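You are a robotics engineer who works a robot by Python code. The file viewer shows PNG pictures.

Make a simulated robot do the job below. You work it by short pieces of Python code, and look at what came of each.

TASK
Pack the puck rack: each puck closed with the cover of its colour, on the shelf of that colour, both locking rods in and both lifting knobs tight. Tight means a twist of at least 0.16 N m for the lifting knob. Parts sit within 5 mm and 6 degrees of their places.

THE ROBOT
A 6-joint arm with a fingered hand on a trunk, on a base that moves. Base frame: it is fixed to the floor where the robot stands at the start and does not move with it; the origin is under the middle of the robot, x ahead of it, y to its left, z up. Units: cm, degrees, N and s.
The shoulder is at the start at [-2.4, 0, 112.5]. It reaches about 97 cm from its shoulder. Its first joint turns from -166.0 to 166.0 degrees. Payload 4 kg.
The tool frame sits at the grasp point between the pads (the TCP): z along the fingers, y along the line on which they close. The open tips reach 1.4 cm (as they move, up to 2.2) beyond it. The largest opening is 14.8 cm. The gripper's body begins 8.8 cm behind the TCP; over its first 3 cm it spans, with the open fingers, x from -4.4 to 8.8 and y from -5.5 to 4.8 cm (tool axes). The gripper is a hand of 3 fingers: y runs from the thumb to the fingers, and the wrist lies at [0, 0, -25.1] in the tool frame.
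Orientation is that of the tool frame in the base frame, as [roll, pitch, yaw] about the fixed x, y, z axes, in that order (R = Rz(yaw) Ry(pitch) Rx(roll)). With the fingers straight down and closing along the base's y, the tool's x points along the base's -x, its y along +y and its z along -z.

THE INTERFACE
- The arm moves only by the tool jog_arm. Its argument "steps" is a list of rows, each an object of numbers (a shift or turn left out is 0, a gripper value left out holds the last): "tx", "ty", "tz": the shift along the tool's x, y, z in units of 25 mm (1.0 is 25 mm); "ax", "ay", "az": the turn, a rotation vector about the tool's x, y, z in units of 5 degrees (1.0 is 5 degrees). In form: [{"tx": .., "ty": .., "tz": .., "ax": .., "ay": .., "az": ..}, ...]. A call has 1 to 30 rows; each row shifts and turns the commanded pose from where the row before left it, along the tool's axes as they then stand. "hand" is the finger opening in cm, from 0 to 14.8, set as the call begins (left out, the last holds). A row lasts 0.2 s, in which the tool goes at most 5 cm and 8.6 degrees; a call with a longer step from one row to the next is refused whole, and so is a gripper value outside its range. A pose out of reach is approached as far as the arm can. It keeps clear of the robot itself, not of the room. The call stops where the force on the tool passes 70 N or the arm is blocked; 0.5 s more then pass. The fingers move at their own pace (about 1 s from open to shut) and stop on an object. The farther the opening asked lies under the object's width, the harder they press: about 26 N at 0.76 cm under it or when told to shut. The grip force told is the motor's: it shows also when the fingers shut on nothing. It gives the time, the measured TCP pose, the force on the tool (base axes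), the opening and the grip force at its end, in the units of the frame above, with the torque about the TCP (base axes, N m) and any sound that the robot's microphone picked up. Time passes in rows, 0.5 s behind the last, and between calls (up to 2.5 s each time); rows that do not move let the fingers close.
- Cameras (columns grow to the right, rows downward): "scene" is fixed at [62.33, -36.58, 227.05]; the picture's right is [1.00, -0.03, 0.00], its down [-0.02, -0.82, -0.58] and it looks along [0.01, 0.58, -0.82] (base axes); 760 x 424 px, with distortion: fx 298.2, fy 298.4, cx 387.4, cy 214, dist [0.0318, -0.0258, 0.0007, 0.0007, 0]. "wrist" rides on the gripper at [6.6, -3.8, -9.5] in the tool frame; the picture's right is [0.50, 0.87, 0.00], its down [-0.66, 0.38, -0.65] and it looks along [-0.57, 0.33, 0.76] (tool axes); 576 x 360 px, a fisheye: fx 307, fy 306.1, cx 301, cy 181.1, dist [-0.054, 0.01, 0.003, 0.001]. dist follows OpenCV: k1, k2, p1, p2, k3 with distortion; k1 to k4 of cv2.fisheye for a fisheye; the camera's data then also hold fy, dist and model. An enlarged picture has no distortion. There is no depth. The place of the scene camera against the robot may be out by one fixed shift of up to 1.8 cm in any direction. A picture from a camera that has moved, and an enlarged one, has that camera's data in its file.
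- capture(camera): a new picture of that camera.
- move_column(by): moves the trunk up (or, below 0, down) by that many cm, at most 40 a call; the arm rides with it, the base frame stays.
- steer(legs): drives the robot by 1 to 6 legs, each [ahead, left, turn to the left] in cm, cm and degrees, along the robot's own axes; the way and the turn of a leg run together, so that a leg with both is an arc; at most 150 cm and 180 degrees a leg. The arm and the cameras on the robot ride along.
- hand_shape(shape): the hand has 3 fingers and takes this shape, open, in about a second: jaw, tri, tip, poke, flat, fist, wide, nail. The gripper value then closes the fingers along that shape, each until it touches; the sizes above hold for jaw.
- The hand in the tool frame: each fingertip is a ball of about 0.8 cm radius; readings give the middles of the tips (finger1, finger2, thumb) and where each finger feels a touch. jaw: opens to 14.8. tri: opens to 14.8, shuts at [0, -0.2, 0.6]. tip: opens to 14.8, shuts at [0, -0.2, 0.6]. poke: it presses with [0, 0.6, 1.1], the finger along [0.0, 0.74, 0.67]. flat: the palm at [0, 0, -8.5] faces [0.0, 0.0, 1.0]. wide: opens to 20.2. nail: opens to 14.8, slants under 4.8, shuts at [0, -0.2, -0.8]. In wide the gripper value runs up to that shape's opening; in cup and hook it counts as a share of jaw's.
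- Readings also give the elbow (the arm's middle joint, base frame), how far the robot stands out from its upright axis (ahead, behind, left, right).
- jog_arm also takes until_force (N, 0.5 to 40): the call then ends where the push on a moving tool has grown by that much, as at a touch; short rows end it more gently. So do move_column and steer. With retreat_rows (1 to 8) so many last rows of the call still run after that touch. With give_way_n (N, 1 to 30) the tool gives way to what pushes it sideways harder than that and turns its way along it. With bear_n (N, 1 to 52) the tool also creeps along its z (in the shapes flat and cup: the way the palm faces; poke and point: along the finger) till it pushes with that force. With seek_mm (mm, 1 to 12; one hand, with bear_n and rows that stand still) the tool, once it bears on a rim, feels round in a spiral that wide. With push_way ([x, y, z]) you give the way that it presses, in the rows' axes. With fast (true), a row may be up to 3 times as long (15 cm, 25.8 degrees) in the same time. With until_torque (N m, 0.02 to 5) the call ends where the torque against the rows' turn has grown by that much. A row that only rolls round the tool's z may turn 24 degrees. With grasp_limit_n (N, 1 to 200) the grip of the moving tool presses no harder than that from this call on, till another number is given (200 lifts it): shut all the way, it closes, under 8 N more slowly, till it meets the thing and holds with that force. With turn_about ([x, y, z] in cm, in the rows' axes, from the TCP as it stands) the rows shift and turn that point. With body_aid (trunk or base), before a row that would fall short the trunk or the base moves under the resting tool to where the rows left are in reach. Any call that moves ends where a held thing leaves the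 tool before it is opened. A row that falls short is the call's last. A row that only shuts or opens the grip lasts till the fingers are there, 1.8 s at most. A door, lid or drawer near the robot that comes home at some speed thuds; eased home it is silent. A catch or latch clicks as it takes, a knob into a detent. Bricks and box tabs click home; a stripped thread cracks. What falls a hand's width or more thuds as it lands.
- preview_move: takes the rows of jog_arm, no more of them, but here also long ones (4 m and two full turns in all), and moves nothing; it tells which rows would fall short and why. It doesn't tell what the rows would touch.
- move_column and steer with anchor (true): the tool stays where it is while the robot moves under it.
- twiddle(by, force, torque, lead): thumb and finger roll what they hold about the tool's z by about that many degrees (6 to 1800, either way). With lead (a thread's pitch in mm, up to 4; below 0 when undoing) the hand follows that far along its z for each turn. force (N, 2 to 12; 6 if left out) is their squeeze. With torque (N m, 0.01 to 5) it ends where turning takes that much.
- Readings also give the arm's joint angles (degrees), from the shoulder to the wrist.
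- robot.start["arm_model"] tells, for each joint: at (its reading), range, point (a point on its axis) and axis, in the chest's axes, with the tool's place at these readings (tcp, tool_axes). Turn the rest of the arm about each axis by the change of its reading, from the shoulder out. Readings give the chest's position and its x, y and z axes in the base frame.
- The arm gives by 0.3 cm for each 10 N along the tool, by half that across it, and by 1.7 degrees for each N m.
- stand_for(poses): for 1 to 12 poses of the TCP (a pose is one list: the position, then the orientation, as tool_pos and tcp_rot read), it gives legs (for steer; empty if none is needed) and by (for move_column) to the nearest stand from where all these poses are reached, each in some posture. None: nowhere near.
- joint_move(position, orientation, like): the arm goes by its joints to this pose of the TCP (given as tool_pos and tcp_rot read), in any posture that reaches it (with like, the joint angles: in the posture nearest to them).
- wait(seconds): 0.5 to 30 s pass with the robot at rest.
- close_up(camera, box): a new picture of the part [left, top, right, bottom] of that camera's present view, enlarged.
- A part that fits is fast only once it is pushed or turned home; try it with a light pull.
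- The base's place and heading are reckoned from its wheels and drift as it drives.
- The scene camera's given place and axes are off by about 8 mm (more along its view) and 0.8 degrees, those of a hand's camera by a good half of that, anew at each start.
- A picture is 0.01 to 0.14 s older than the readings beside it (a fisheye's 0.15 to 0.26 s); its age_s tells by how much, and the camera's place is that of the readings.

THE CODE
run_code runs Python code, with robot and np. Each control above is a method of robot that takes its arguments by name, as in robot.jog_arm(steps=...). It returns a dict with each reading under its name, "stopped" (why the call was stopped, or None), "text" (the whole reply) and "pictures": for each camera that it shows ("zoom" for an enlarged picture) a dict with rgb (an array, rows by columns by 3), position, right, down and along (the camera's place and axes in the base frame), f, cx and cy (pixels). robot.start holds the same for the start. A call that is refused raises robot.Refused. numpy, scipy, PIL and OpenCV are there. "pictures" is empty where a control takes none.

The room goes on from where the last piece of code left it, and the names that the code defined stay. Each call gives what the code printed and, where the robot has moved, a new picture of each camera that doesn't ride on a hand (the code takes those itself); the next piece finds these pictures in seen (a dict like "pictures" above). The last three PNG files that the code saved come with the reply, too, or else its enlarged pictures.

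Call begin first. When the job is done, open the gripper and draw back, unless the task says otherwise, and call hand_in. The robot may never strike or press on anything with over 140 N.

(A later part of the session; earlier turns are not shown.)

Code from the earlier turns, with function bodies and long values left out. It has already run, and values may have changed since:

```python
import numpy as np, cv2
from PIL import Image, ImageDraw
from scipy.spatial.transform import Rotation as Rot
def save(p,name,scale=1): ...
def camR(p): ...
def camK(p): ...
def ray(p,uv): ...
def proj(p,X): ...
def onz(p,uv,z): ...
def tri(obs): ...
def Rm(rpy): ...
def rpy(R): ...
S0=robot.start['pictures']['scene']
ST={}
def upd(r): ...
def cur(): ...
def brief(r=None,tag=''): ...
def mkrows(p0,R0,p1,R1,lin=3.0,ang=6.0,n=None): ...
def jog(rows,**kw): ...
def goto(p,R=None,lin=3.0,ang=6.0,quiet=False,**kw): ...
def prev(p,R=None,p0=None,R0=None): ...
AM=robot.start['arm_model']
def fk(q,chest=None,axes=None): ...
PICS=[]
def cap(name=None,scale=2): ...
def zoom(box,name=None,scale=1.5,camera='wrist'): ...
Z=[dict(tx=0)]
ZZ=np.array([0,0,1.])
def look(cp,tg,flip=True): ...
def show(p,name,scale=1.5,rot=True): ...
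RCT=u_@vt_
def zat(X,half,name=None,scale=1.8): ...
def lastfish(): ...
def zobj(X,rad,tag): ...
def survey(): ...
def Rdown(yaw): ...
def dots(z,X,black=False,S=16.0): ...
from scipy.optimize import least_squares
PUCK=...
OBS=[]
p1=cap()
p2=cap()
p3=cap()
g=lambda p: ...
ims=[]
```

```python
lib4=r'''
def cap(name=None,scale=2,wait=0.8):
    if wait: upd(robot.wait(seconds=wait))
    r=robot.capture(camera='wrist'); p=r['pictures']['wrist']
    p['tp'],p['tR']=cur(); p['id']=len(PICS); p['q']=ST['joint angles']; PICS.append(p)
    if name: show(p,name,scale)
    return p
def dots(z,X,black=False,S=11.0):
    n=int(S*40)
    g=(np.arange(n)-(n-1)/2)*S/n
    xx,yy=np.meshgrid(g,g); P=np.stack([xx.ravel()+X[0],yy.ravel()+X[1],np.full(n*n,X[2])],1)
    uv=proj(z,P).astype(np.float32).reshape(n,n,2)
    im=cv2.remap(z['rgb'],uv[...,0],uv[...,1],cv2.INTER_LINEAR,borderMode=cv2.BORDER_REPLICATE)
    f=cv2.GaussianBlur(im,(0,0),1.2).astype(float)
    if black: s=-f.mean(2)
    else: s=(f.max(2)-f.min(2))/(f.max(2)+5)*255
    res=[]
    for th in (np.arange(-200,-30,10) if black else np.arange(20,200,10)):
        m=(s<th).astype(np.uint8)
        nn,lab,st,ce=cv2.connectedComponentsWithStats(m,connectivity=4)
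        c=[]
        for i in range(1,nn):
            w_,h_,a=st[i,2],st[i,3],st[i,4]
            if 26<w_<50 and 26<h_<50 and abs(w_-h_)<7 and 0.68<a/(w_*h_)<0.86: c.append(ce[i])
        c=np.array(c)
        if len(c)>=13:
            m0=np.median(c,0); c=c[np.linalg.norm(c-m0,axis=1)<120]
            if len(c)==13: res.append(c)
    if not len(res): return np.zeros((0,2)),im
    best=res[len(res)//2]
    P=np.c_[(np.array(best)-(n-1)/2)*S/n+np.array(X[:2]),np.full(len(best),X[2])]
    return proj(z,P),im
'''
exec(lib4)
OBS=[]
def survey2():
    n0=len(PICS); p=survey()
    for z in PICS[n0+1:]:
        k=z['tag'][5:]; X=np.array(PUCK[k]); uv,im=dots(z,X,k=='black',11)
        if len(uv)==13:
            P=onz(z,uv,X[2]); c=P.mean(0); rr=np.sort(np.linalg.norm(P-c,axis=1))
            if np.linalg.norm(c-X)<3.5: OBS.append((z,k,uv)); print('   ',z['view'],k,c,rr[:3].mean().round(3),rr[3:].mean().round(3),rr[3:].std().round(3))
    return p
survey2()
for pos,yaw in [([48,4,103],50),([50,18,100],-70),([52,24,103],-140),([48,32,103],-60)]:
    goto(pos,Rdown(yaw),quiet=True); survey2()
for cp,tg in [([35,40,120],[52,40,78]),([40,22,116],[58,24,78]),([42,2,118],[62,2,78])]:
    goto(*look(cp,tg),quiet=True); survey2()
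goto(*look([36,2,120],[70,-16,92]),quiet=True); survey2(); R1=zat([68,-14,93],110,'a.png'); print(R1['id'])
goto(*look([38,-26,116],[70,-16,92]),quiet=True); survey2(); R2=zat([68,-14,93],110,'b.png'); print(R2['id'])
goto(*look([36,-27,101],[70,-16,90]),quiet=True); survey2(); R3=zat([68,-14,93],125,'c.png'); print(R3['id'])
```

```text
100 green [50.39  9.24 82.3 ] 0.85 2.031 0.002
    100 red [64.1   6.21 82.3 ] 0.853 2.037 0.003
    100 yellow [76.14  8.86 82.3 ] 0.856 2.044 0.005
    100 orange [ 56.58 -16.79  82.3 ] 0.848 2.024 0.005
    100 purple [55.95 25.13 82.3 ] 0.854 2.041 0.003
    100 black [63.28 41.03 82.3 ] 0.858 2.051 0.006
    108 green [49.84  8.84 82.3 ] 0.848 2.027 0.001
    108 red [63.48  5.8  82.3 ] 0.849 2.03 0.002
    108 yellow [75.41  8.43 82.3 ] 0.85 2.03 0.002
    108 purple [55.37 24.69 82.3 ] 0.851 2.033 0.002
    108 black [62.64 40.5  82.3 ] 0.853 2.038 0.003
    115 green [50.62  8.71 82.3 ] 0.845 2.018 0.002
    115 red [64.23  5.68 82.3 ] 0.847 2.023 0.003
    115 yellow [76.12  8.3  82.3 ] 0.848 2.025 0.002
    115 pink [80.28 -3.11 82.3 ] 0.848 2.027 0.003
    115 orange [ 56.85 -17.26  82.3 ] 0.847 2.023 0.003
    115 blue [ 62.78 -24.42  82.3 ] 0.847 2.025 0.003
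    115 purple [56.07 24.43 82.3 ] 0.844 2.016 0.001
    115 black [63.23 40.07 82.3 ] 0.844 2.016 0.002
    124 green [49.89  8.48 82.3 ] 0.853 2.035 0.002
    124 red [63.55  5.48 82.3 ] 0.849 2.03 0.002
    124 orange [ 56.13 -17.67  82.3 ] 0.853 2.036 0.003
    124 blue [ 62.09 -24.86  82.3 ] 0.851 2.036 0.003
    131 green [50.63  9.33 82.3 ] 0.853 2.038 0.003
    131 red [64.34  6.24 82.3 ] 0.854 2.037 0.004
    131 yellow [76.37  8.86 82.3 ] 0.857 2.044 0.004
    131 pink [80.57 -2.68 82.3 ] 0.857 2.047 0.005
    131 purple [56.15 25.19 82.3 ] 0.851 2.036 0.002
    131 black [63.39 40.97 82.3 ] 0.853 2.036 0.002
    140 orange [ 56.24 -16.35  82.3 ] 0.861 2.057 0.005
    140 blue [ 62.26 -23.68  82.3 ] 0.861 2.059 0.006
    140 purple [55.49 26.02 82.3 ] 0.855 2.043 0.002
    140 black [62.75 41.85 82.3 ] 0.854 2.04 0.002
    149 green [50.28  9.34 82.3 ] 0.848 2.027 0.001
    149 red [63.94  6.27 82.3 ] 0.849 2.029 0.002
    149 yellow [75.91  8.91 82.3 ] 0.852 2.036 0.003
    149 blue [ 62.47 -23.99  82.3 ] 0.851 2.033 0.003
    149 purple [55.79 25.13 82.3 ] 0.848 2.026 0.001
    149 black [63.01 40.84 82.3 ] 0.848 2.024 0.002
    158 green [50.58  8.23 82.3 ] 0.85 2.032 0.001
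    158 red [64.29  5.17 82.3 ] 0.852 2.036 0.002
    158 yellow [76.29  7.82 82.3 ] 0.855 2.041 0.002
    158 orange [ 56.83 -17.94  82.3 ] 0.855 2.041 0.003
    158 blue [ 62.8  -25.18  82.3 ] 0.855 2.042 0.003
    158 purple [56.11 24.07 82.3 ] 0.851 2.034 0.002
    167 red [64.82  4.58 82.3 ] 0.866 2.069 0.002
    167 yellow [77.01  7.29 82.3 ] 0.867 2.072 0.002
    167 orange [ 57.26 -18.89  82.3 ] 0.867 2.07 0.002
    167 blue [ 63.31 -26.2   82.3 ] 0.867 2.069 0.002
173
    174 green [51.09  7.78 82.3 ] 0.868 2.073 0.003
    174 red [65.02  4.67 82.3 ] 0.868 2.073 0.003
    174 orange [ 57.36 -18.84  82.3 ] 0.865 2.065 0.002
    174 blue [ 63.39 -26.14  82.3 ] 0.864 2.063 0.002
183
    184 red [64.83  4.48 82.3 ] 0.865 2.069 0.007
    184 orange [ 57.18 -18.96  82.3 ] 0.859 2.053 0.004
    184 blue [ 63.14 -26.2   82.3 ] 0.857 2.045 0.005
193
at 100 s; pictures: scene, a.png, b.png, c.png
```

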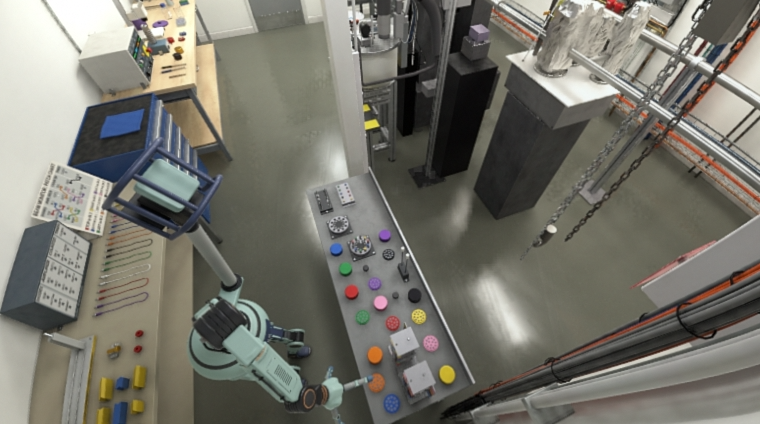

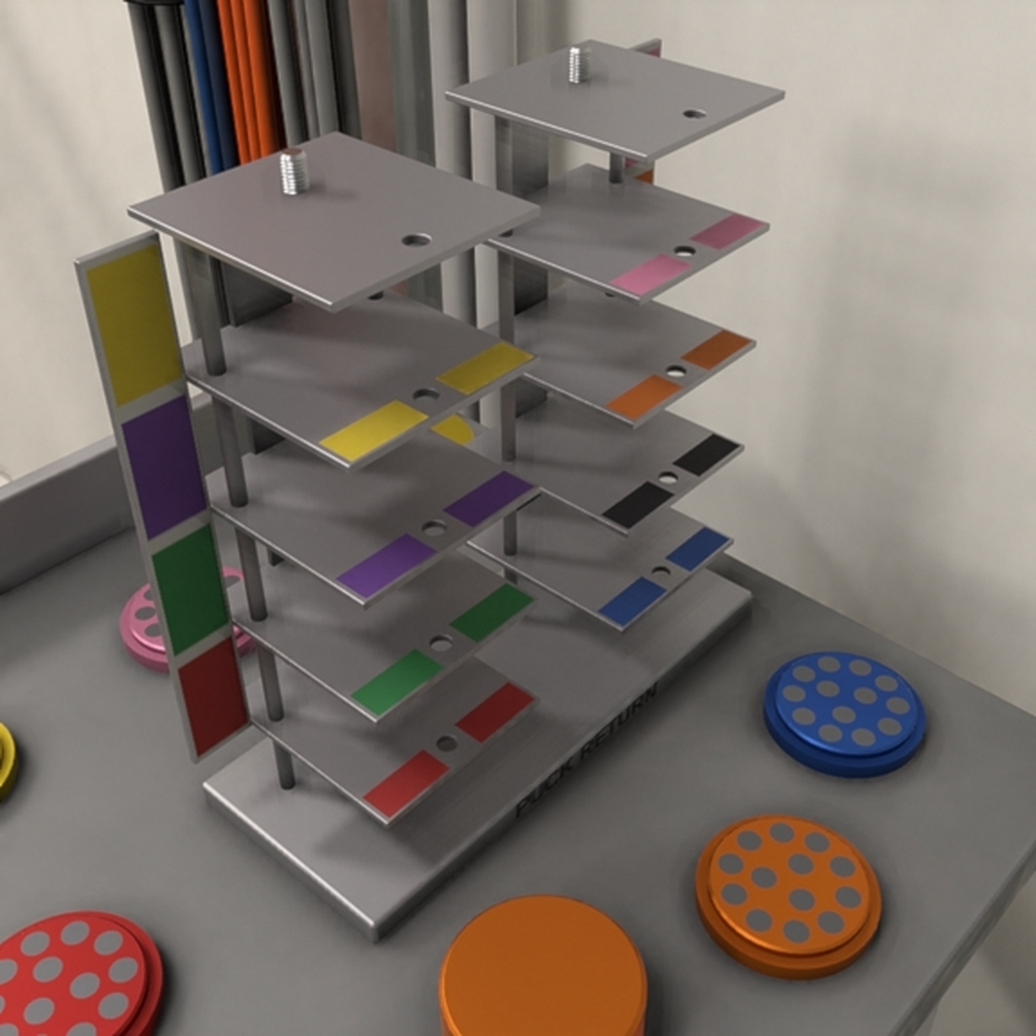

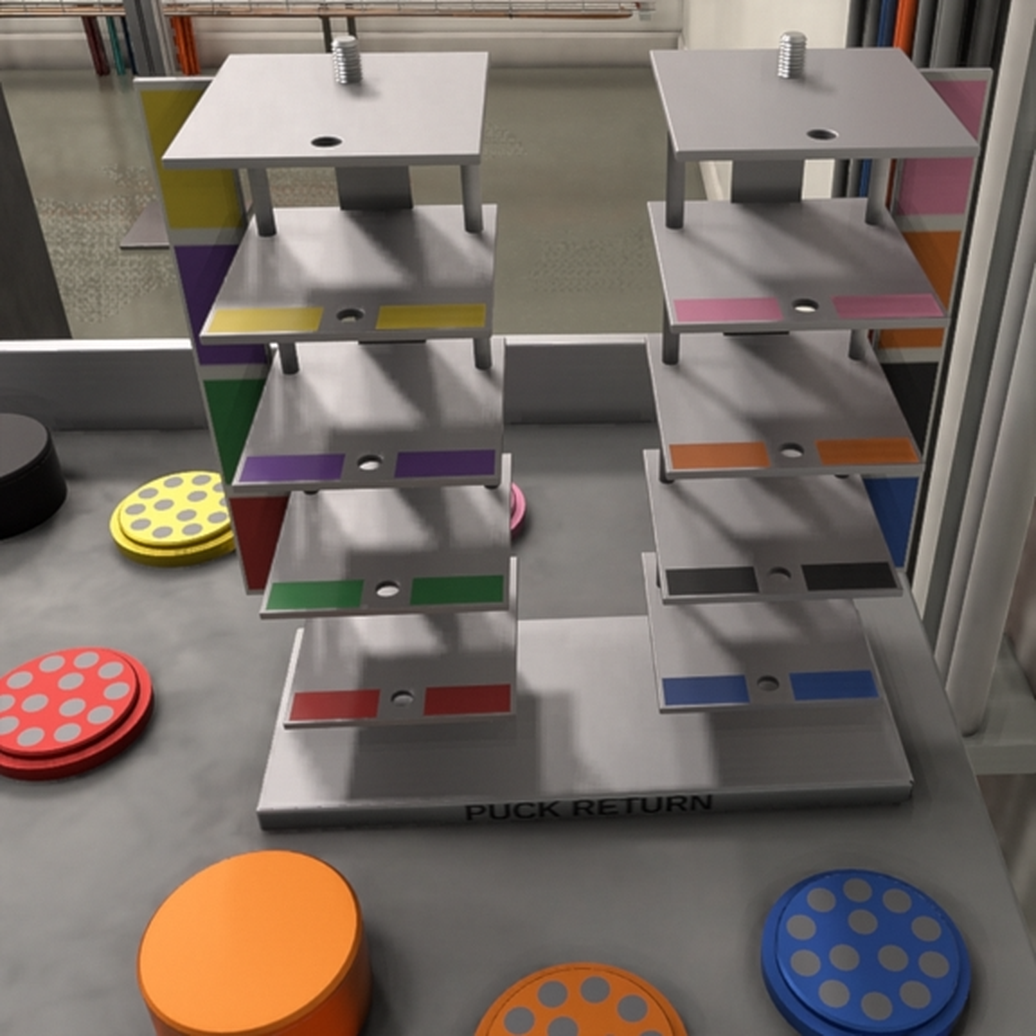

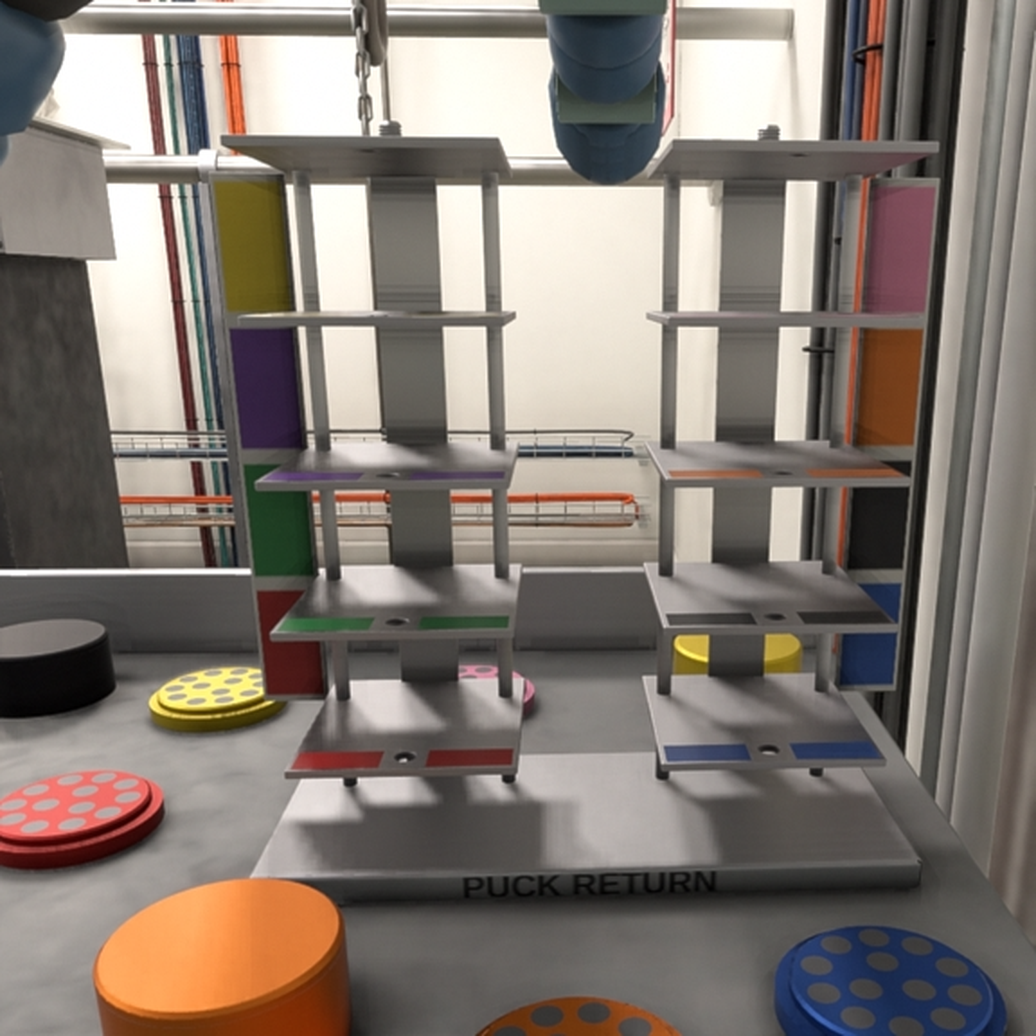

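```python
# dot pattern
names=list(PUCK.keys())
def order(z,uv,k,ref=None):
    P=onz(z,uv,82.3)[:,:2]; P=P-P.mean(0)
    if ref is None: return uv,P
    idx=[np.argmin(np.linalg.norm(P-r,axis=1)) for r in ref]
    return uv[idx],P[idx]
REF={};OB=[]
for z,k,uv in OBS:
    u2,P=order(z,uv,k,REF.get(k))
    REF.setdefault(k,P); OB.append((z,k,u2))
views=sorted(set(z['view'] for z,k,uv in OB))
def corr(z,dR,dt):
    q={a:b for a,b in z.items() if a!='rgb'}
    R=camR(z); R2=R@Rot.from_rotvec(dR).as_matrix()
    q['right'],q['down'],q['along']=R2.T; q['position']=z['position']+R@dt
    return q
def pts(k,x):
    i=names.index(k); c=x[2*i:2*i+2]; P=REF[k]; r=np.linalg.norm(P,axis=1); a=np.arctan2(P[:,1],P[:,0])+x[19+i]
    rr=np.where(r>1.5,x[17],x[18])
    return np.c_[c[0]+rr*np.cos(a),c[1]+rr*np.sin(a),np.full(13,x[16])]
x0=np.r_[np.array([PUCK[k][:2] for k in names]).ravel(),82.3,2.03,0.85,np.zeros(8),np.zeros(6*len(views))]
def res(x):
    o=[]
    for z,k,uv in OB:
        j=27+6*views.index(z['view']); q=corr(z,x[j:j+3],x[j+3:j+6])
        o.append(((proj(q,pts(k,x))-uv)/z['f']*1000).ravel())   # mrad
    d=x[27:].reshape(-1,6); o.append((d[:,:3]/0.02).ravel()*0.3); o.append((d[:,3:]/1).ravel()*0.3)
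    return np.concatenate(o)
s=least_squares(res,x0); X=s.x
print('rms mrad',np.sqrt(np.mean(s.fun**2)),X[:16].reshape(-1,2),X[16:19])
for i,v in enumerate(views):
    d=X[27+6*i:33+6*i]; R=camR(PICS[v])
    print(v,'cam: rot',np.degrees(d[:3]),'t',d[3:],' world: rot',np.degrees(R@d[:3]),'t',R@d[3:],PICS[v]['q'])
```

```text
rms mrad 0.09226118354994393 [[ 50.67   8.53]
 [ 64.82   5.41]
 [ 77.18   8.16]
 [ 81.48  -3.68]
 [ 57.15 -18.45]
 [ 63.31 -25.87]
 [ 56.35  24.94]
 [ 63.82  41.26]] [81.28  2.1   0.88]
100 cam: rot [ 0.3   0.01 -0.1 ] t [-0.56 -0.19 -0.27]  world: rot [-0.2   0.23  0.08] t [ 0.01 -0.65  0.08] [-15.1, 17.8, 0.0, 99.9, -3.0, 55.0, -73.4]
108 cam: rot [ 0.13  0.06 -0.11] t [-0.84 -0.34 -0.46]  world: rot [-0.13 -0.    0.12] t [ 0.73 -0.7   0.12] [-4.8, 18.5, 0.0, 98.4, -0.5, 55.5, -134.8]
115 cam: rot [ 0.18 -0.01 -0.05] t [ 0.2  -0.16 -0.39]  world: rot [0.08 0.16 0.03] t [-0.16  0.39  0.19] [-19.7, 27.8, 0.0, 88.6, -3.2, 56.5, 1.3]
124 cam: rot [0.16 0.11 0.03] t [ 0.53 -0.71 -0.73]  world: rot [ 0.11 -0.15  0.05] t [0.84 0.78 0.09] [-24.7, 32.4, 0.0, 75.4, -3.4, 65.4, 75.5]
131 cam: rot [ 0.21  0.06 -0.07] t [-0.1 -0.1 -0.2]  world: rot [0.11 0.18 0.1 ] t [-0.23  0.02  0.09] [-33.8, 32.9, 0.0, 76.0, -4.7, 64.7, 5.5]
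140 cam: rot [ 0.14  0.26 -0.07] t [-0.87  0.35 -0.09]  world: rot [0.22 0.14 0.16] t [ 0.3  -0.87  0.22] [-40.5, 39.6, 0.0, 57.7, 7.3, 91.5, -19.9]
149 cam: rot [ 0.13  0.17 -0.06] t [-0.43  0.14 -0.26]  world: rot [0.11 0.14 0.13] t [ 0.06 -0.43  0.29] [-24.2, 30.5, 0.0, 77.6, 2.0, 79.5, -42.4]
158 cam: rot [ 0.14  0.19 -0.07] t [-0.02  0.01 -0.2 ]  world: rot [0.14 0.14 0.14] t [-0.09 -0.02  0.19] [-2.3, 24.5, 0.0, 83.1, 0.0, 79.5, -58.0]
167 cam: rot [ 0.08  0.01 -0.06] t [ 0.48 -0.72 -0.36]  world: rot [0.   0.09 0.05] t [-0.41  0.76 -0.37] [-0.2, 1.4, 0.0, 108.0, -7.8, 51.7, -27.8]
174 cam: rot [ 0.11 -0.02 -0.22] t [ 0.48 -0.52 -0.1 ]  world: rot [-0.22  0.05  0.12] t [-0.51  0.35 -0.37] [31.1, 16.9, 0.0, 93.9, 17.0, 54.3, -116.9]
184 cam: rot [ 0.08 -0.01 -0.23] t [ 0.51 -0.62 -0.23]  world: rot [-0.24  0.    0.06] t [-0.54  0.36 -0.52] [37.1, 24.0, 0.0, 112.3, 63.0, 34.1, -167.0]
at 100 s; pictures: none, as the robot has not moved
```

```python
x1=np.r_[X[:27],np.zeros(6),np.zeros(6*len(views))]
def res(x):
    o=[]
    for z,k,uv in OB:
        j=33+6*views.index(z['view']); q=corr(z,x[27:30]+x[j:j+3],x[30:33]+x[j+3:j+6])
        o.append(((proj(q,pts(k,x))-uv)/z['f']*1000/0.3).ravel())
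    d=x[33:].reshape(-1,6); o.append((d[:,:3]/0.002).ravel()); o.append((d[:,3:]/0.1).ravel())
    return np.concatenate(o)
s=least_squares(res,x1); X=s.x
print('rms',np.sqrt(np.mean(s.fun**2)),X[:16].reshape(-1,2),X[16:19].round(3).tolist())
print('hand-eye',np.degrees(X[27:30]),X[30:33],' in tool',RCT@X[30:33])
for i,v in enumerate(views):
    d=X[33+6*i:39+6*i]; R=camR(PICS[v]); p=PICS[v]
    print(v,'world: rot',np.degrees(R@d[:3]),'t',R@d[3:],' cam in tool',p['tR'].T@(p['position']-p['tp']),np.degrees(Rot.from_matrix(RCT.T@p['tR'].T@R).as_rotvec()))
```

```text
rms 0.31555267103389784 [[ 50.01   8.38]
 [ 64.52   5.26]
 [ 77.16   8.15]
 [ 81.63  -3.96]
 [ 56.8  -19.22]
 [ 63.15 -26.78]
 [ 55.74  25.21]
 [ 63.3   41.96]] [81.402, 2.153, 0.901]
hand-eye [ 0.15  0.27 -0.31] [-0.28 -0.31 -1.51]  in tool [ 0.92 -0.86 -0.94]
100 world: rot [-0.13  0.1  -0.03] t [ 0.   -0.02  0.01]  cam in tool [ 6.73 -3.76 -9.61] [-0.02  0.15 -0.05]
108 world: rot [ 0.02 -0.03  0.01] t [0.   0.08 0.05]  cam in tool [ 6.64 -3.94 -9.58] [ 0.05 -0.05 -0.16]
115 world: rot [-0.02  0.04 -0.08] t [ 0.07 -0.01  0.05]  cam in tool [ 6.56 -4.   -9.63] [ 0.17  0.31 -0.14]
124 world: rot [-0.03 -0.09 -0.06] t [ 0.03 -0.03  0.02]  cam in tool [ 6.41 -4.01 -9.55] [ 0.18 -0.11 -0.1 ]
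131 world: rot [ 0.03  0.05 -0.01] t [-0.06  0.1   0.01]  cam in tool [ 6.51 -3.91 -9.64] [ 0.07  0.08 -0.23]
140 world: rot [ 0.08 -0.01  0.07] t [-0.04 -0.09 -0.03]  cam in tool [ 6.81 -3.88 -9.76] [ 0.22 -0.05  0.01]
149 world: rot [ 0.02 -0.02  0.03] t [-0.02  0.06  0.01]  cam in tool [ 6.75 -3.84 -9.67] [ 0.25 -0.04 -0.13]
158 world: rot [ 0.03 -0.01  0.05] t [ 0.03 -0.09 -0.03]  cam in tool [ 6.78 -3.79 -9.57] [ 0.06 -0.14 -0.25]
167 world: rot [ 0.01 -0.08 -0.05] t [-0.01 -0.02  0.03]  cam in tool [ 6.44 -3.83 -9.51] [ 0.11  0.08 -0.  ]
174 world: rot [-0.08 -0.07  0.02] t [-0.02 -0.01 -0.04]  cam in tool [ 6.55 -3.75 -9.59] [ 0.15  0.08 -0.01]
184 world: rot [ 0.01 -0.06  0.01] t [ 0.01  0.03 -0.09]  cam in tool [ 6.44 -3.88 -9.73] [ 0.24  0.1  -0.01]
at 100 s; pictures: none, as the robot has not moved
```

```python
HE=X[27:33].copy(); VC={v:X[33+6*i:39+6*i].copy() for i,v in enumerate(views)}
for i,k in enumerate(names): PUCK[k]=np.r_[X[2*i:2*i+2],X[16]]
def C(z,view=None):
    v=view if view is not None else z.get('view',z.get('id'))
    d=HE+VC.get(v,0); q=corr(z,d[:3],d[3:]); q['rgb']=z['rgb']; return q
def unrot(z,xy,s=1.8):
    h,w=z['rgb'].shape[:2]; xy=np.array(xy,float)
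    return np.array([w,h])-(xy+0.5)/s-0.5
c1,c2,c3=C(R1,167),C(R2,174),C(R3,184)
F={'Ltop':[(416,240),(326,141)],'yellow':[(426,394),(350,315)],'purple':[(433,527),(370,462)],'green':[(440,643),(387,589),(397,621)],'red':[(447,743),(402,698),(405,756)],
'Rtop':[(694,114),(822,134)],'pink':[(685,251),(805,305)],'orange':[(676,371),(791,450)],'black':[(668,477),(779,574),(774,616)],'blue':[(660,570),(768,683),(769,749)],
'L_FL':[(331,303),(163,158),(220,135)],'L_FR':[(539,208),(480,155),(499,138)],'L_BL':[(128,209),(229,55)],'L_BR':[(338,132),(488,53)],
'R_FL':[(648,156),(677,151),(674,140)],'R_FR':[(784,92),(978,148),(938,142)],'R_BL':[(446,95),(650,50)],'R_BR':[(588,41),(902,48)],
'Lstudtop':[(292,152),(344,39)],'Rstudtop':[(578,49),(792,35)],'Lstud':[(295,190),(347,79)],'Rstud':[(577,80),(790,74)],'post':[(216,371),(266,232)],
'baseFL':[(374,928),(258,811)],'baseFR':[(752,594),(912,784),(920,864)],'flagTL':[(75,260),(135,78),(202,171)],'flagBL':[(193,763),(248,592),(267,698)]}
FP={}
for k,l in F.items():
    P,e=tri([(c,unrot(c,xy)) for c,xy in zip((c1,c2,c3),l)]); FP[k]=P
d=(FP['L_FL']+FP['L_BL']+FP['Ltop']+FP['red']+FP['green']+FP['purple']+FP['yellow'])-(FP['R_FR']+FP['R_BR']+FP['Rtop']+FP['blue']+FP['black']+FP['orange']+FP['pink'])
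TH=np.arctan2(-d[0],d[1]); print(np.degrees(TH))
U=np.array([np.cos(TH),np.sin(TH),0]);V=np.array([-np.sin(TH),np.cos(TH),0])
def uvz(P): P=np.array(P); return np.stack([P@U,P@V,P@ZZ],-1)
def xyz(u,v,z): return u*U+v*V+z*ZZ
for k,l in F.items():
    P,e=tri([(c,unrot(c,xy)) for c,xy in zip((c1,c2,c3),l)]); print(k,P,uvz(P),e)
for k in names: print(k,uvz(PUCK[k]))
```

```text
21.53830377772009
Ltop [ 65.27  -9.61 105.2 ] [ 57.18 -32.9  105.2 ] [0.01 0.01]
yellow [ 65.28  -9.62 100.21] [ 57.19 -32.92 100.21] [0.01 0.01]
purple [65.33 -9.6  95.18] [ 57.24 -32.91  95.18] [0.01 0.01]
green [65.32 -9.6  90.17] [ 57.24 -32.91  90.17] [0.02 0.03 0.03]
red [65.31 -9.61 85.19] [ 57.22 -32.91  85.19] [0.   0.01 0.01]
Rtop [ 70.04 -21.69 105.19] [ 57.18 -45.89 105.19] [0.01 0.01]
pink [ 69.99 -21.69 100.19] [ 57.14 -45.87 100.19] [0.01 0.01]
orange [ 70.02 -21.7   95.18] [ 57.17 -45.89  95.18] [0.01 0.01]
black [ 70.03 -21.68  90.21] [ 57.18 -45.87  90.21] [0.01 0.03 0.03]
blue [ 70.13 -21.69  85.18] [ 57.27 -45.92  85.18] [0.05 0.03 0.01]
L_FL [ 62.92  -6.3  105.17] [ 56.22 -28.96 105.17] [0.01 0.02 0.02]
L_FR [ 65.81 -13.68 105.13] [ 56.19 -36.89 105.13] [0.03 0.01 0.02]
L_BL [ 71.06  -3.08 105.16] [ 64.97 -28.95 105.16] [0.02 0.02]
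L_BR [ 73.88 -10.49 105.19] [ 64.87 -36.88 105.19] [0.01 0.01]
R_FL [ 67.62 -18.42 105.16] [ 56.14 -41.96 105.16] [0.01 0.04 0.03]
R_FR [ 70.5  -25.73 105.15] [ 56.13 -49.82 105.15] [0.01 0.02 0.02]
R_BL [ 75.79 -15.15 105.14] [ 64.94 -41.92 105.14] [0.06 0.06]
R_BR [ 78.98 -22.58 105.07] [ 65.18 -50.   105.07] [0.03 0.03]
Lstudtop [ 69.97  -7.77 106.38] [ 62.23 -32.92 106.38] [0. 0.]
Rstudtop [ 74.74 -19.8  106.33] [ 62.25 -45.85 106.33] [0.03 0.03]
Lstud [ 69.95  -7.72 105.24] [ 62.23 -32.86 105.24] [0. 0.]
Rstud [ 74.81 -19.82 105.2 ] [ 62.31 -45.9  105.2 ] [0.01 0.01]
post [ 69.43  -4.44 100.23] [ 62.95 -29.62 100.23] [0.01 0.01]
baseFL [61.99 -5.12 81.23] [ 55.78 -27.52  81.23] [0.04 0.04]
baseFR [ 70.66 -27.27  81.24] [ 55.71 -51.31  81.24] [0.02 0.01 0.01]
flagTL [ 68.79  -1.09 104.93] [ 63.58 -26.26 104.93] [0.04 0.14 0.17]
flagBL [68.96 -1.14 84.91] [ 63.73 -26.38  84.91] [0.06 0.01 0.05]
green [ 49.6  -10.57  81.4 ]
red [ 61.95 -18.79  81.4 ]
yellow [ 74.76 -20.75  81.4 ]
pink [ 74.48 -33.65  81.4 ]
orange [ 45.78 -38.73  81.4 ]
blue [ 48.91 -48.09  81.4 ]
purple [61.1   2.98 81.4 ]
black [74.28 15.79 81.4 ]
at 100 s; pictures: none, as the robot has not moved
```

```python
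goto([42,-10,118],Rdown(0),quiet=True)
upd(robot.hand_shape(shape='jaw'))
goto([42,0,122],Rdown(0),hand=7.5,quiet=True)
Rh=Rot.from_euler('y',-80,degrees=True).as_matrix()@Rdown(0)
print(Rh, prev([62,0,135],Rh)['text'])
```

```text
[[-0.17  0.    0.98]
 [ 0.    1.    0.  ]
 [-0.98  0.   -0.17]] every row is in reach
fingertips at the last pose, as now bent (base frame): [[61.7, 2.1, 131.0], [63.1, 2.1, 139.0], [62.4, -5.1, 134.9]]
at 105 s; pictures: scene
```

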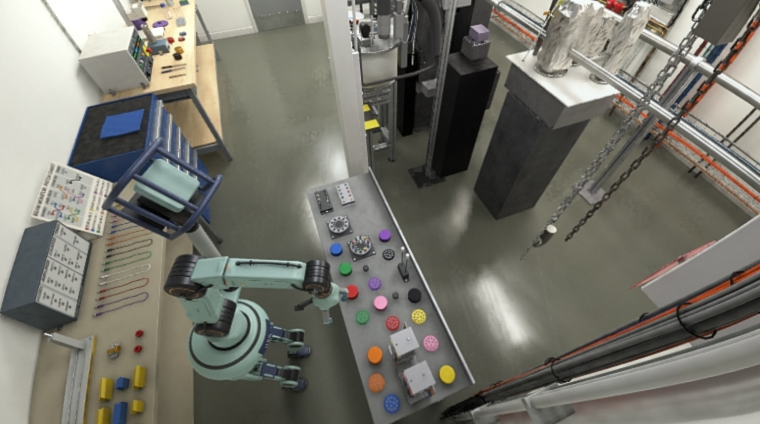

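```python
xt=np.array([0,0.37,-0.93]);xt/=np.linalg.norm(xt);zt=np.array([1.,0,0]);Rh=np.array([xt,np.cross(zt,xt),zt]).T
goto([66,0,135],Rh); print(ST['joint angles'])
def scz(X,half):
    c=proj(S0,X)[0]; return zoom([c[0]-half*1.79,c[1]-half,c[0]+half*1.79,c[1]+half],camera='scene')
HG=[]
for g in [6.5,9.0]:
    jog(Z*3,hand=g); upd(robot.wait(seconds=1))
    z=scz([57,0,135],36); z['tips']=ST['fingertips']; HG.append(z)
    im=Image.fromarray(z['rgb']).resize((1520,844),Image.LANCZOS); d=ImageDraw.Draw(im)
    p0,R0=cur()
    for t in ST['fingertips']:
        q=proj(z,p0+R0@np.array(t))[0]*2; d.ellipse([q[0]-4,q[1]-4,q[0]+4,q[1]+4],outline='red')
    im.save('a.png' if g<7 else 'b.png'); print(ST['fingertips'],z['f'])
```

```text
goto err 6.17 20.5 t 108.0 pos [60.44, -0.26, 132.33] rot [138.3, 62.8, 138.5] F [-0.2, -0.5, 0.3] T [-0.01, -0.01, 0.03] gap 7.46 grip 0.0 stop None
[2.7, -4.4, 0.0, 107.7, 97.8, 5.8, -170.7]
[[3.5, 2.04, 0.57], [-3.48, 2.03, 0.64], [0.0, -3.99, 0.59]] 1757.8
[[4.57, 2.56, 0.62], [-4.56, 2.56, 0.57], [-0.01, -5.32, 0.61]] 1757.8
at 112 s; pictures: scene, a.png, b.png
```

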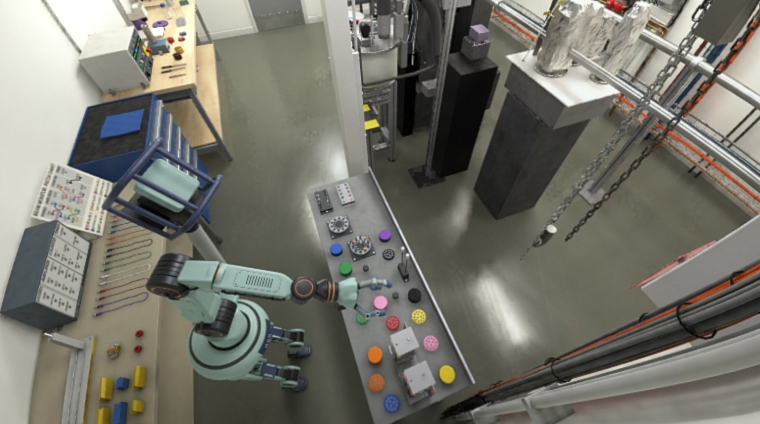

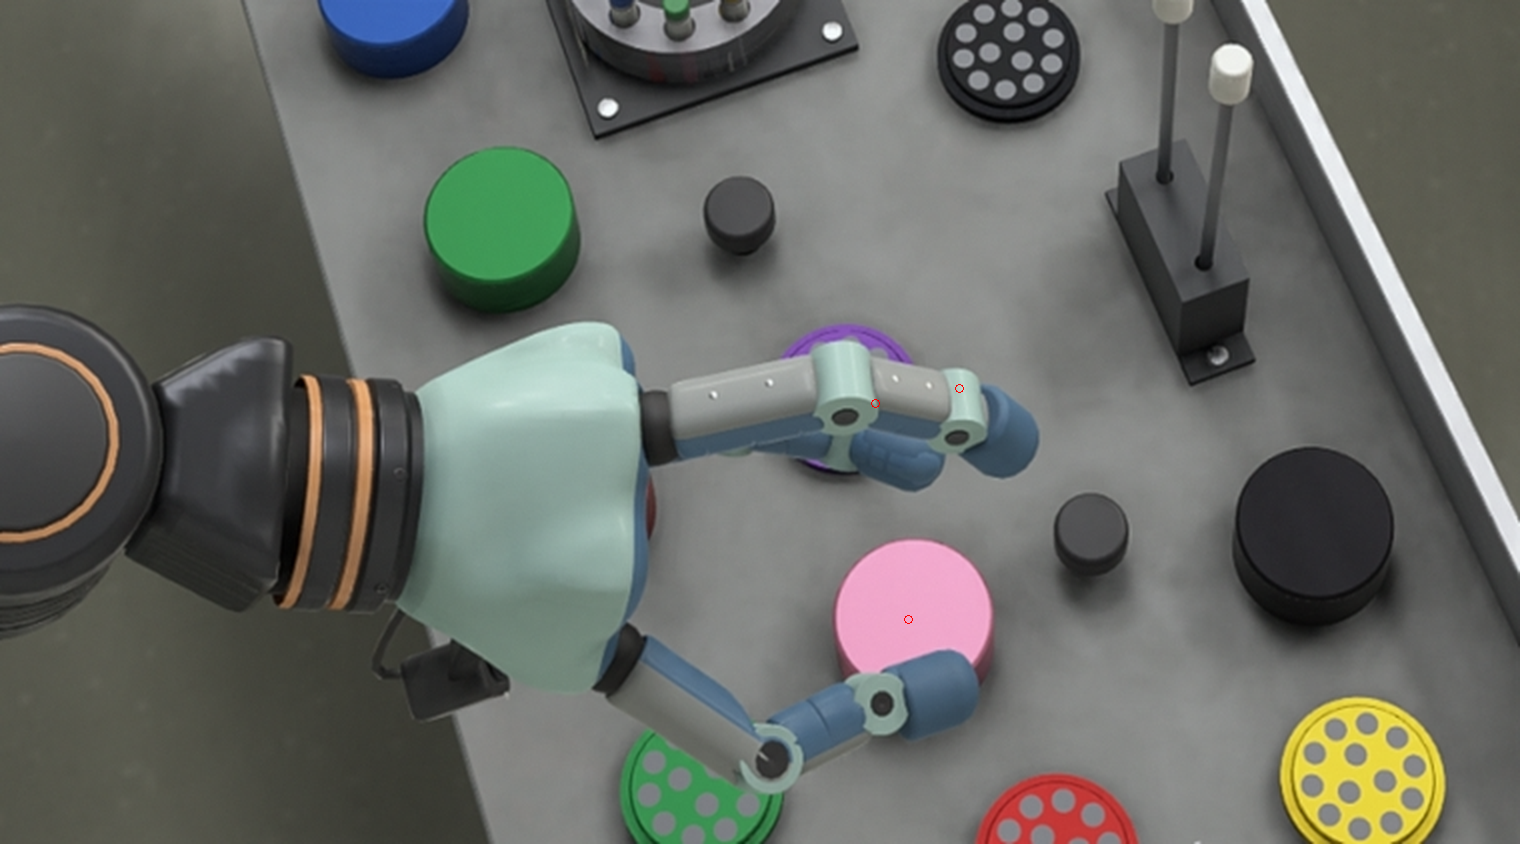

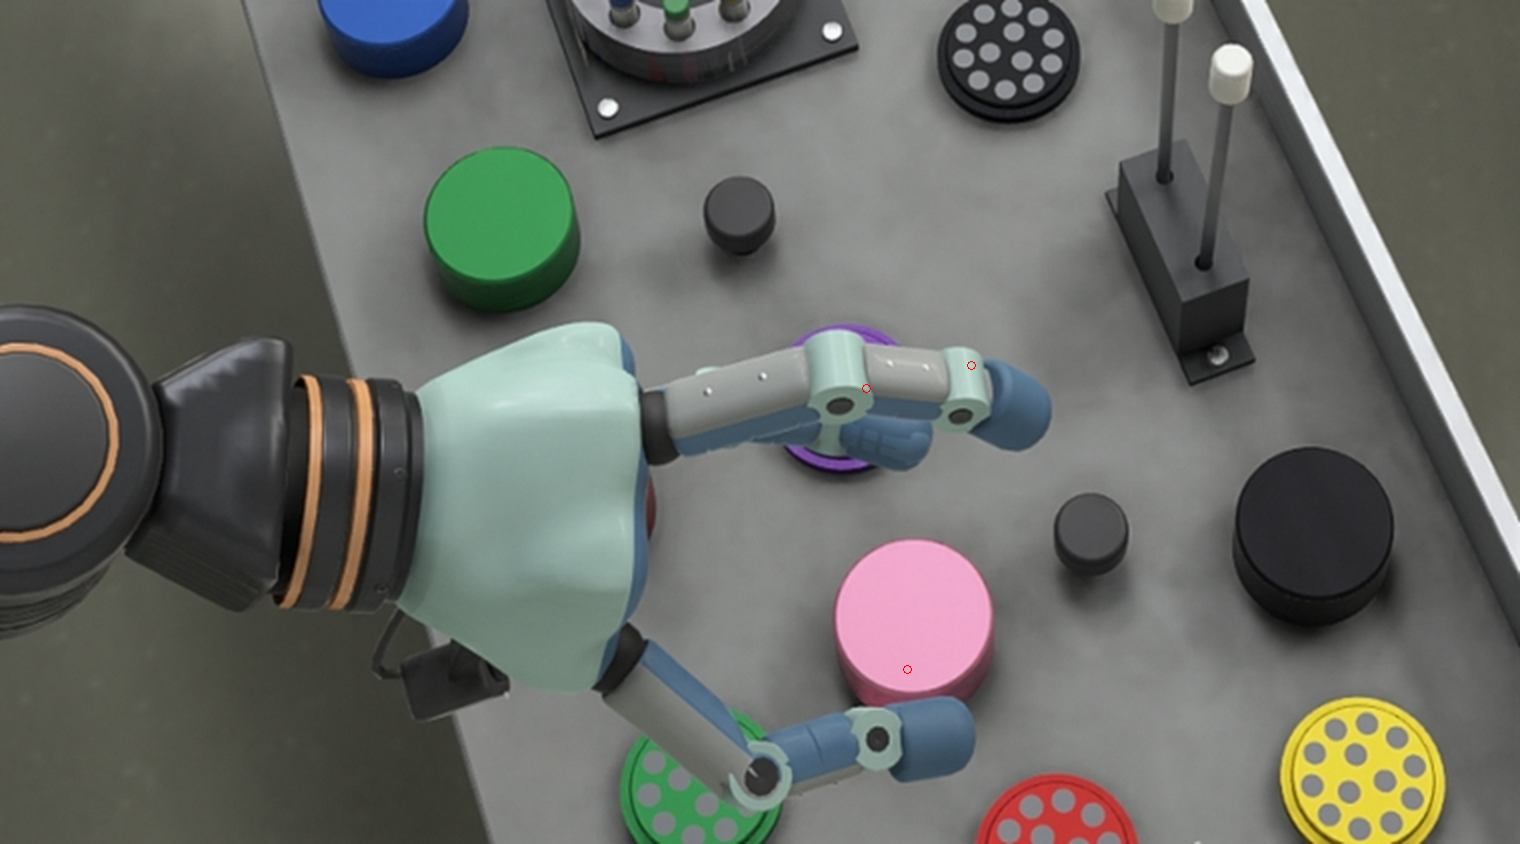

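```python
p0,R0=cur()
def toolplane(z,xy,shift=(42,60),axis=0,val=0):
    uv=(np.array(xy,float)-shift)/2; d=ray(z,uv)@R0; o=R0.T@(z['position']-p0)
    return o+d*((val-o[axis])/d[:,axis])[:,None]
print(toolplane(HG[0],[(620,660),(772,760),(882,704),(950,679),(978,675),(915,737),(895,665),(590,692),(400,605),(415,718),(508,690),(380,660),(240,610),(285,605)]))
print(toolplane(HG[1],[(620,660),(762,776),(878,739),(949,730),(975,735),(905,780),(900,703)]))
lib5=r'''
QLO=np.array([r[0] for r in AM['range']]);QHI=np.array([r[1] for r in AM['range']]);JI=[0,1,3,4,5,6]
def ik(p,R,q0=None,chest=None,axes=None,it=60):
    q=np.array(ST['joint angles'] if q0 is None else q0,float)
    for _ in range(it):
        p1,R1,pts,axs=fk2(q,chest,axes)
        e=np.r_[(p-p1),Rot.from_matrix(R@R1.T).as_rotvec()*20]
        if np.linalg.norm(e)<0.01: break
        J=np.array([np.r_[np.cross(axs[i],p1-pts[i]),axs[i]*20] for i in JI]).T
        dq=np.degrees(J.T@np.linalg.solve(J@J.T+0.3*np.eye(6),e))
        m=np.abs(dq).max()
        if m>10: dq*=10/m
        q[JI]+=dq; q=np.clip(q,QLO,QHI)
    return q,np.linalg.norm(e)
def fk2(q,chest=None,axes=None):
    chest=np.array(ST['chest position'] if chest is None else chest); A=np.array(ST['chest axes'] if axes is None else axes).T
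    Rr=np.eye(3);t=np.zeros(3);pts=[];axs=[]
    for i in range(7):
        pt=np.array(AM['point'][i]);ax=np.array(AM['axis'][i])
        pts.append(chest+A@(Rr@pt+t)); axs.append(A@Rr@ax)
        if np.linalg.norm(ax)<0.5: continue
        Ri=Rot.from_rotvec(ax/np.linalg.norm(ax)*np.radians(q[i]-AM['at'][i])).as_matrix()
        t=Rr@(pt-Ri@pt)+t; Rr=Rr@Ri
    p=chest+A@(Rr@np.array(AM['tcp'])+t); R=A@Rr@np.array(AM['tool_axes']).T
    return p,R,np.array(pts),np.array(axs)
def interp(p0,R0,p1,R1,n):
    rv=Rot.from_matrix(R0.T@R1).as_rotvec()
    return [(np.array(p0)+(np.array(p1)-p0)*s,R0@Rot.from_rotvec(rv*s).as_matrix()) for s in np.linspace(0,1,n+1)[1:]]
'''
exec(lib5)
print(fk(ST['joint angles'])[0],p0,rpy(fk(ST['joint angles'])[1]),ST['tcp_rot'])
print(ik(np.array([42,0,122.]),Rdown(0),[0,0,0,100,0,70,-90]))
```

```text
[[  0.    -3.79  -8.8 ]
 [  0.    -6.24  -4.43]
 [  0.    -4.71  -1.37]
 [  0.    -3.99   0.58]
 [  0.    -3.85   1.4 ]
 [  0.    -5.54  -0.38]
 [  0.    -3.67  -1.04]
 [  0.    -4.64  -9.56]
 [  0.    -2.6  -14.82]
 [  0.    -5.43 -14.2 ]
 [  0.    -4.65 -11.78]
 [  0.    -4.   -15.23]
 [  0.    -2.88 -18.97]
 [  0.    -2.71 -17.82]]
[[ 0.   -3.79 -8.8 ]
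 [ 0.   -6.66 -4.69]
 [ 0.   -5.62 -1.45]
 [ 0.   -5.33  0.6 ]
 [ 0.   -5.45  1.36]
 [ 0.   -6.67 -0.63]
 [ 0.   -4.66 -0.85]]
[ 60.42  -0.31 132.41] [ 60.46  -0.26 132.35] [138.52  62.8  138.59] [138.3, 62.9, 138.5]
(array([ -0.07,   1.8 ,   0.  ,  89.94,  -0.01,  80.67, -89.93]), np.float64(0.0033734103165948535))
at 112 s; pictures: none, as the robot has not moved
```

```python
lib6=r'''
def finger(rt):
    a=np.radians(20-9*(rt-4)); d=np.array([rt+2.08*np.sin(a),0.6-2.08*np.cos(a)]); b=np.array([3.8,-8.8])
    L=np.linalg.norm(d-b); e=(d-b)/L; x=min((L*L+25-3.4**2)/(2*L),5); h=np.sqrt(max(25-x*x,0))
    m=b+e*x+np.array([e[1],-e[0]])*h
    return [b,m,d,np.array([rt,0.6])]
FD=[np.array([np.cos(a),np.sin(a),0]) for a in np.radians([30,150,-90])]
def handballs(rts):
    if np.isscalar(rts): rts=[rts]*3
    B=[];T=[]
    for i,(fd,rt) in enumerate(zip(FD,rts)):
        J=[fd*j[0]+ZZ*j[1] for j in finger(rt)]
        for k,(ra,rb,n) in enumerate([(0.95,1.0,10),(1.0,0.9,7),(1.05,0.9,5)]):
            for s in np.linspace(0,1,n): B.append(np.r_[J[k]+(J[k+1]-J[k])*s,ra+(rb-ra)*s]); T.append('f%d_l%d'%(i,k))
        for r_,z_,rad in [(3.3,-10,1.6),(2,-11.5,2.3),(1.5,-10.5,2.0)]: B.append(np.r_[fd*r_+ZZ*z_,rad]); T.append('palm')
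    for z_,rad in [(-12.5,3.9),(-15,3.4),(-17,3.6),(-19,4.2),(-22,5),(-25.1,5.5)]: B.append([0,0,z_,rad]); T.append('wrist')
    for c in [(7,-4.1,-10.8),(7.4,-4.3,-12.5),(5,-2.9,-13)]: B.append(np.r_[c,2.2]); T.append('cam')
    return np.array(B),T
'''
exec(lib6)
print(np.array(finger(4.0)),np.array(finger(5.33)))
p=cap(); z=zoom([100,0,480,360]); 
im=Image.fromarray(z['rgb']).resize((z['rgb'].shape[1]*2,z['rgb'].shape[0]*2),Image.LANCZOS); d=ImageDraw.Draw(im)
p0,R0=cur()
def circ(d,cam,P,rad,col,s=2):
    v=P-cam['position'];v/=np.linalg.norm(v);a=np.cross(v,[0.3,0.5,0.8]);a/=np.linalg.norm(a);b=np.cross(v,a)
    t=np.linspace(0,2*np.pi,40); q=(proj(cam,P+rad*(np.outer(np.cos(t),a)+np.outer(np.sin(t),b)))+0.5)*s
    d.line([tuple(x) for x in q],fill=col)
for cam,col in[(z,'yellow'),(C(z),'red')]:
    for fd,t in zip(FD,ST['fingertips']):
        circ(d,cam,p0+R0@np.array(t),0.8,col)
        for j in finger(np.hypot(t[0],t[1]))[1:3]: circ(d,cam,p0+R0@(fd*j[0]+ZZ*j[1]),0.3,col)
im.save('a.png')
```

```text
[[ 3.8  -8.8 ]
 [ 6.2  -4.41]
 [ 4.71 -1.35]
 [ 4.    0.6 ]] [[ 3.8  -8.8 ]
 [ 6.66 -4.7 ]
 [ 5.62 -1.46]
 [ 5.33  0.6 ]]
at 113 s; pictures: scene, a.png
```

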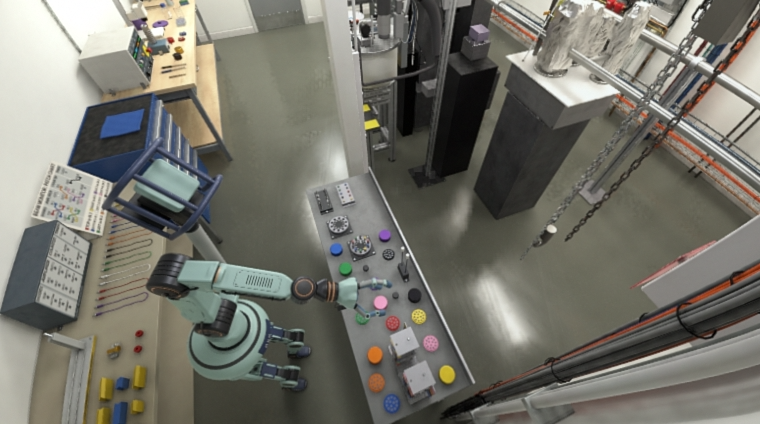

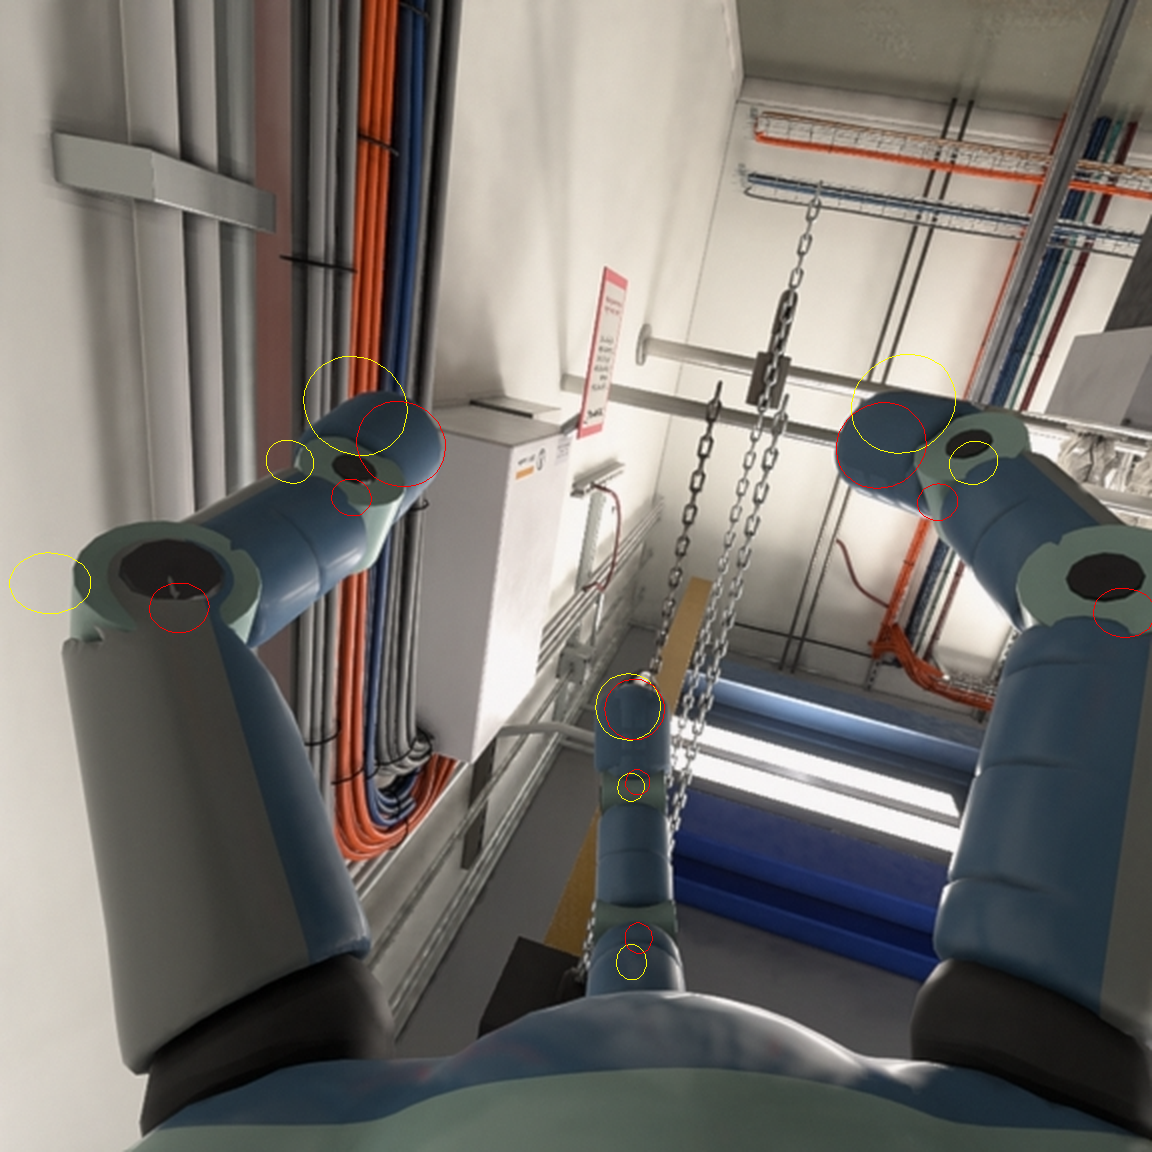

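```python
r=upd(robot.joint_move(position=[46,2,124],orientation=list(rpy(Rdown(0))),like=[0,5,0,90,0,80,-90])); brief(); print(ST['joint angles'])
upd(robot.hand_shape(shape='wide'))
# view of the robot's feet, table edge and wall
goto([40,-14,112],Rdown(-110),quiet=True); pa=survey2(); show(pa,'a.png',2)
goto([36,10,112],Rdown(-100),quiet=True); pb=survey2(); show(pb,'b.png',2)
z=zoom([130,230,400,424],'c.png',1.6,camera='scene'); print(pa['id'],pb['id'],z['id'])
```

```text
t 116.0 pos [45.91, 1.99, 123.97] rot [179.9, -0.1, -179.9] F [-0.2, 0.0, -0.5] T [0.01, 0.01, -0.02] gap 9.03 grip 0.0 stop None
[-2.6, 8.1, 0.0, 78.2, -0.3, 86.2, -87.5]
    198 orange [ 56.73 -20.21  81.4 ] 0.879 2.1 0.001
    198 blue [ 62.9  -27.64  81.4 ] 0.879 2.101 0.001
    202 green [50.2   7.28 81.4 ] 0.879 2.102 0.002
    202 red [64.33  4.14 81.4 ] 0.88 2.1 0.003
    202 yellow [76.66  6.87 81.4 ] 0.878 2.098 0.003
    202 pink [81.03 -5.01 81.4 ] 0.882 2.105 0.004
    202 orange [ 56.7 -19.8  81.4] 0.883 2.11 0.004
    202 blue [ 62.89 -27.28  81.4 ] 0.885 2.113 0.004
198 202 209
at 125 s; pictures: scene, a.png, b.png, c.png
```

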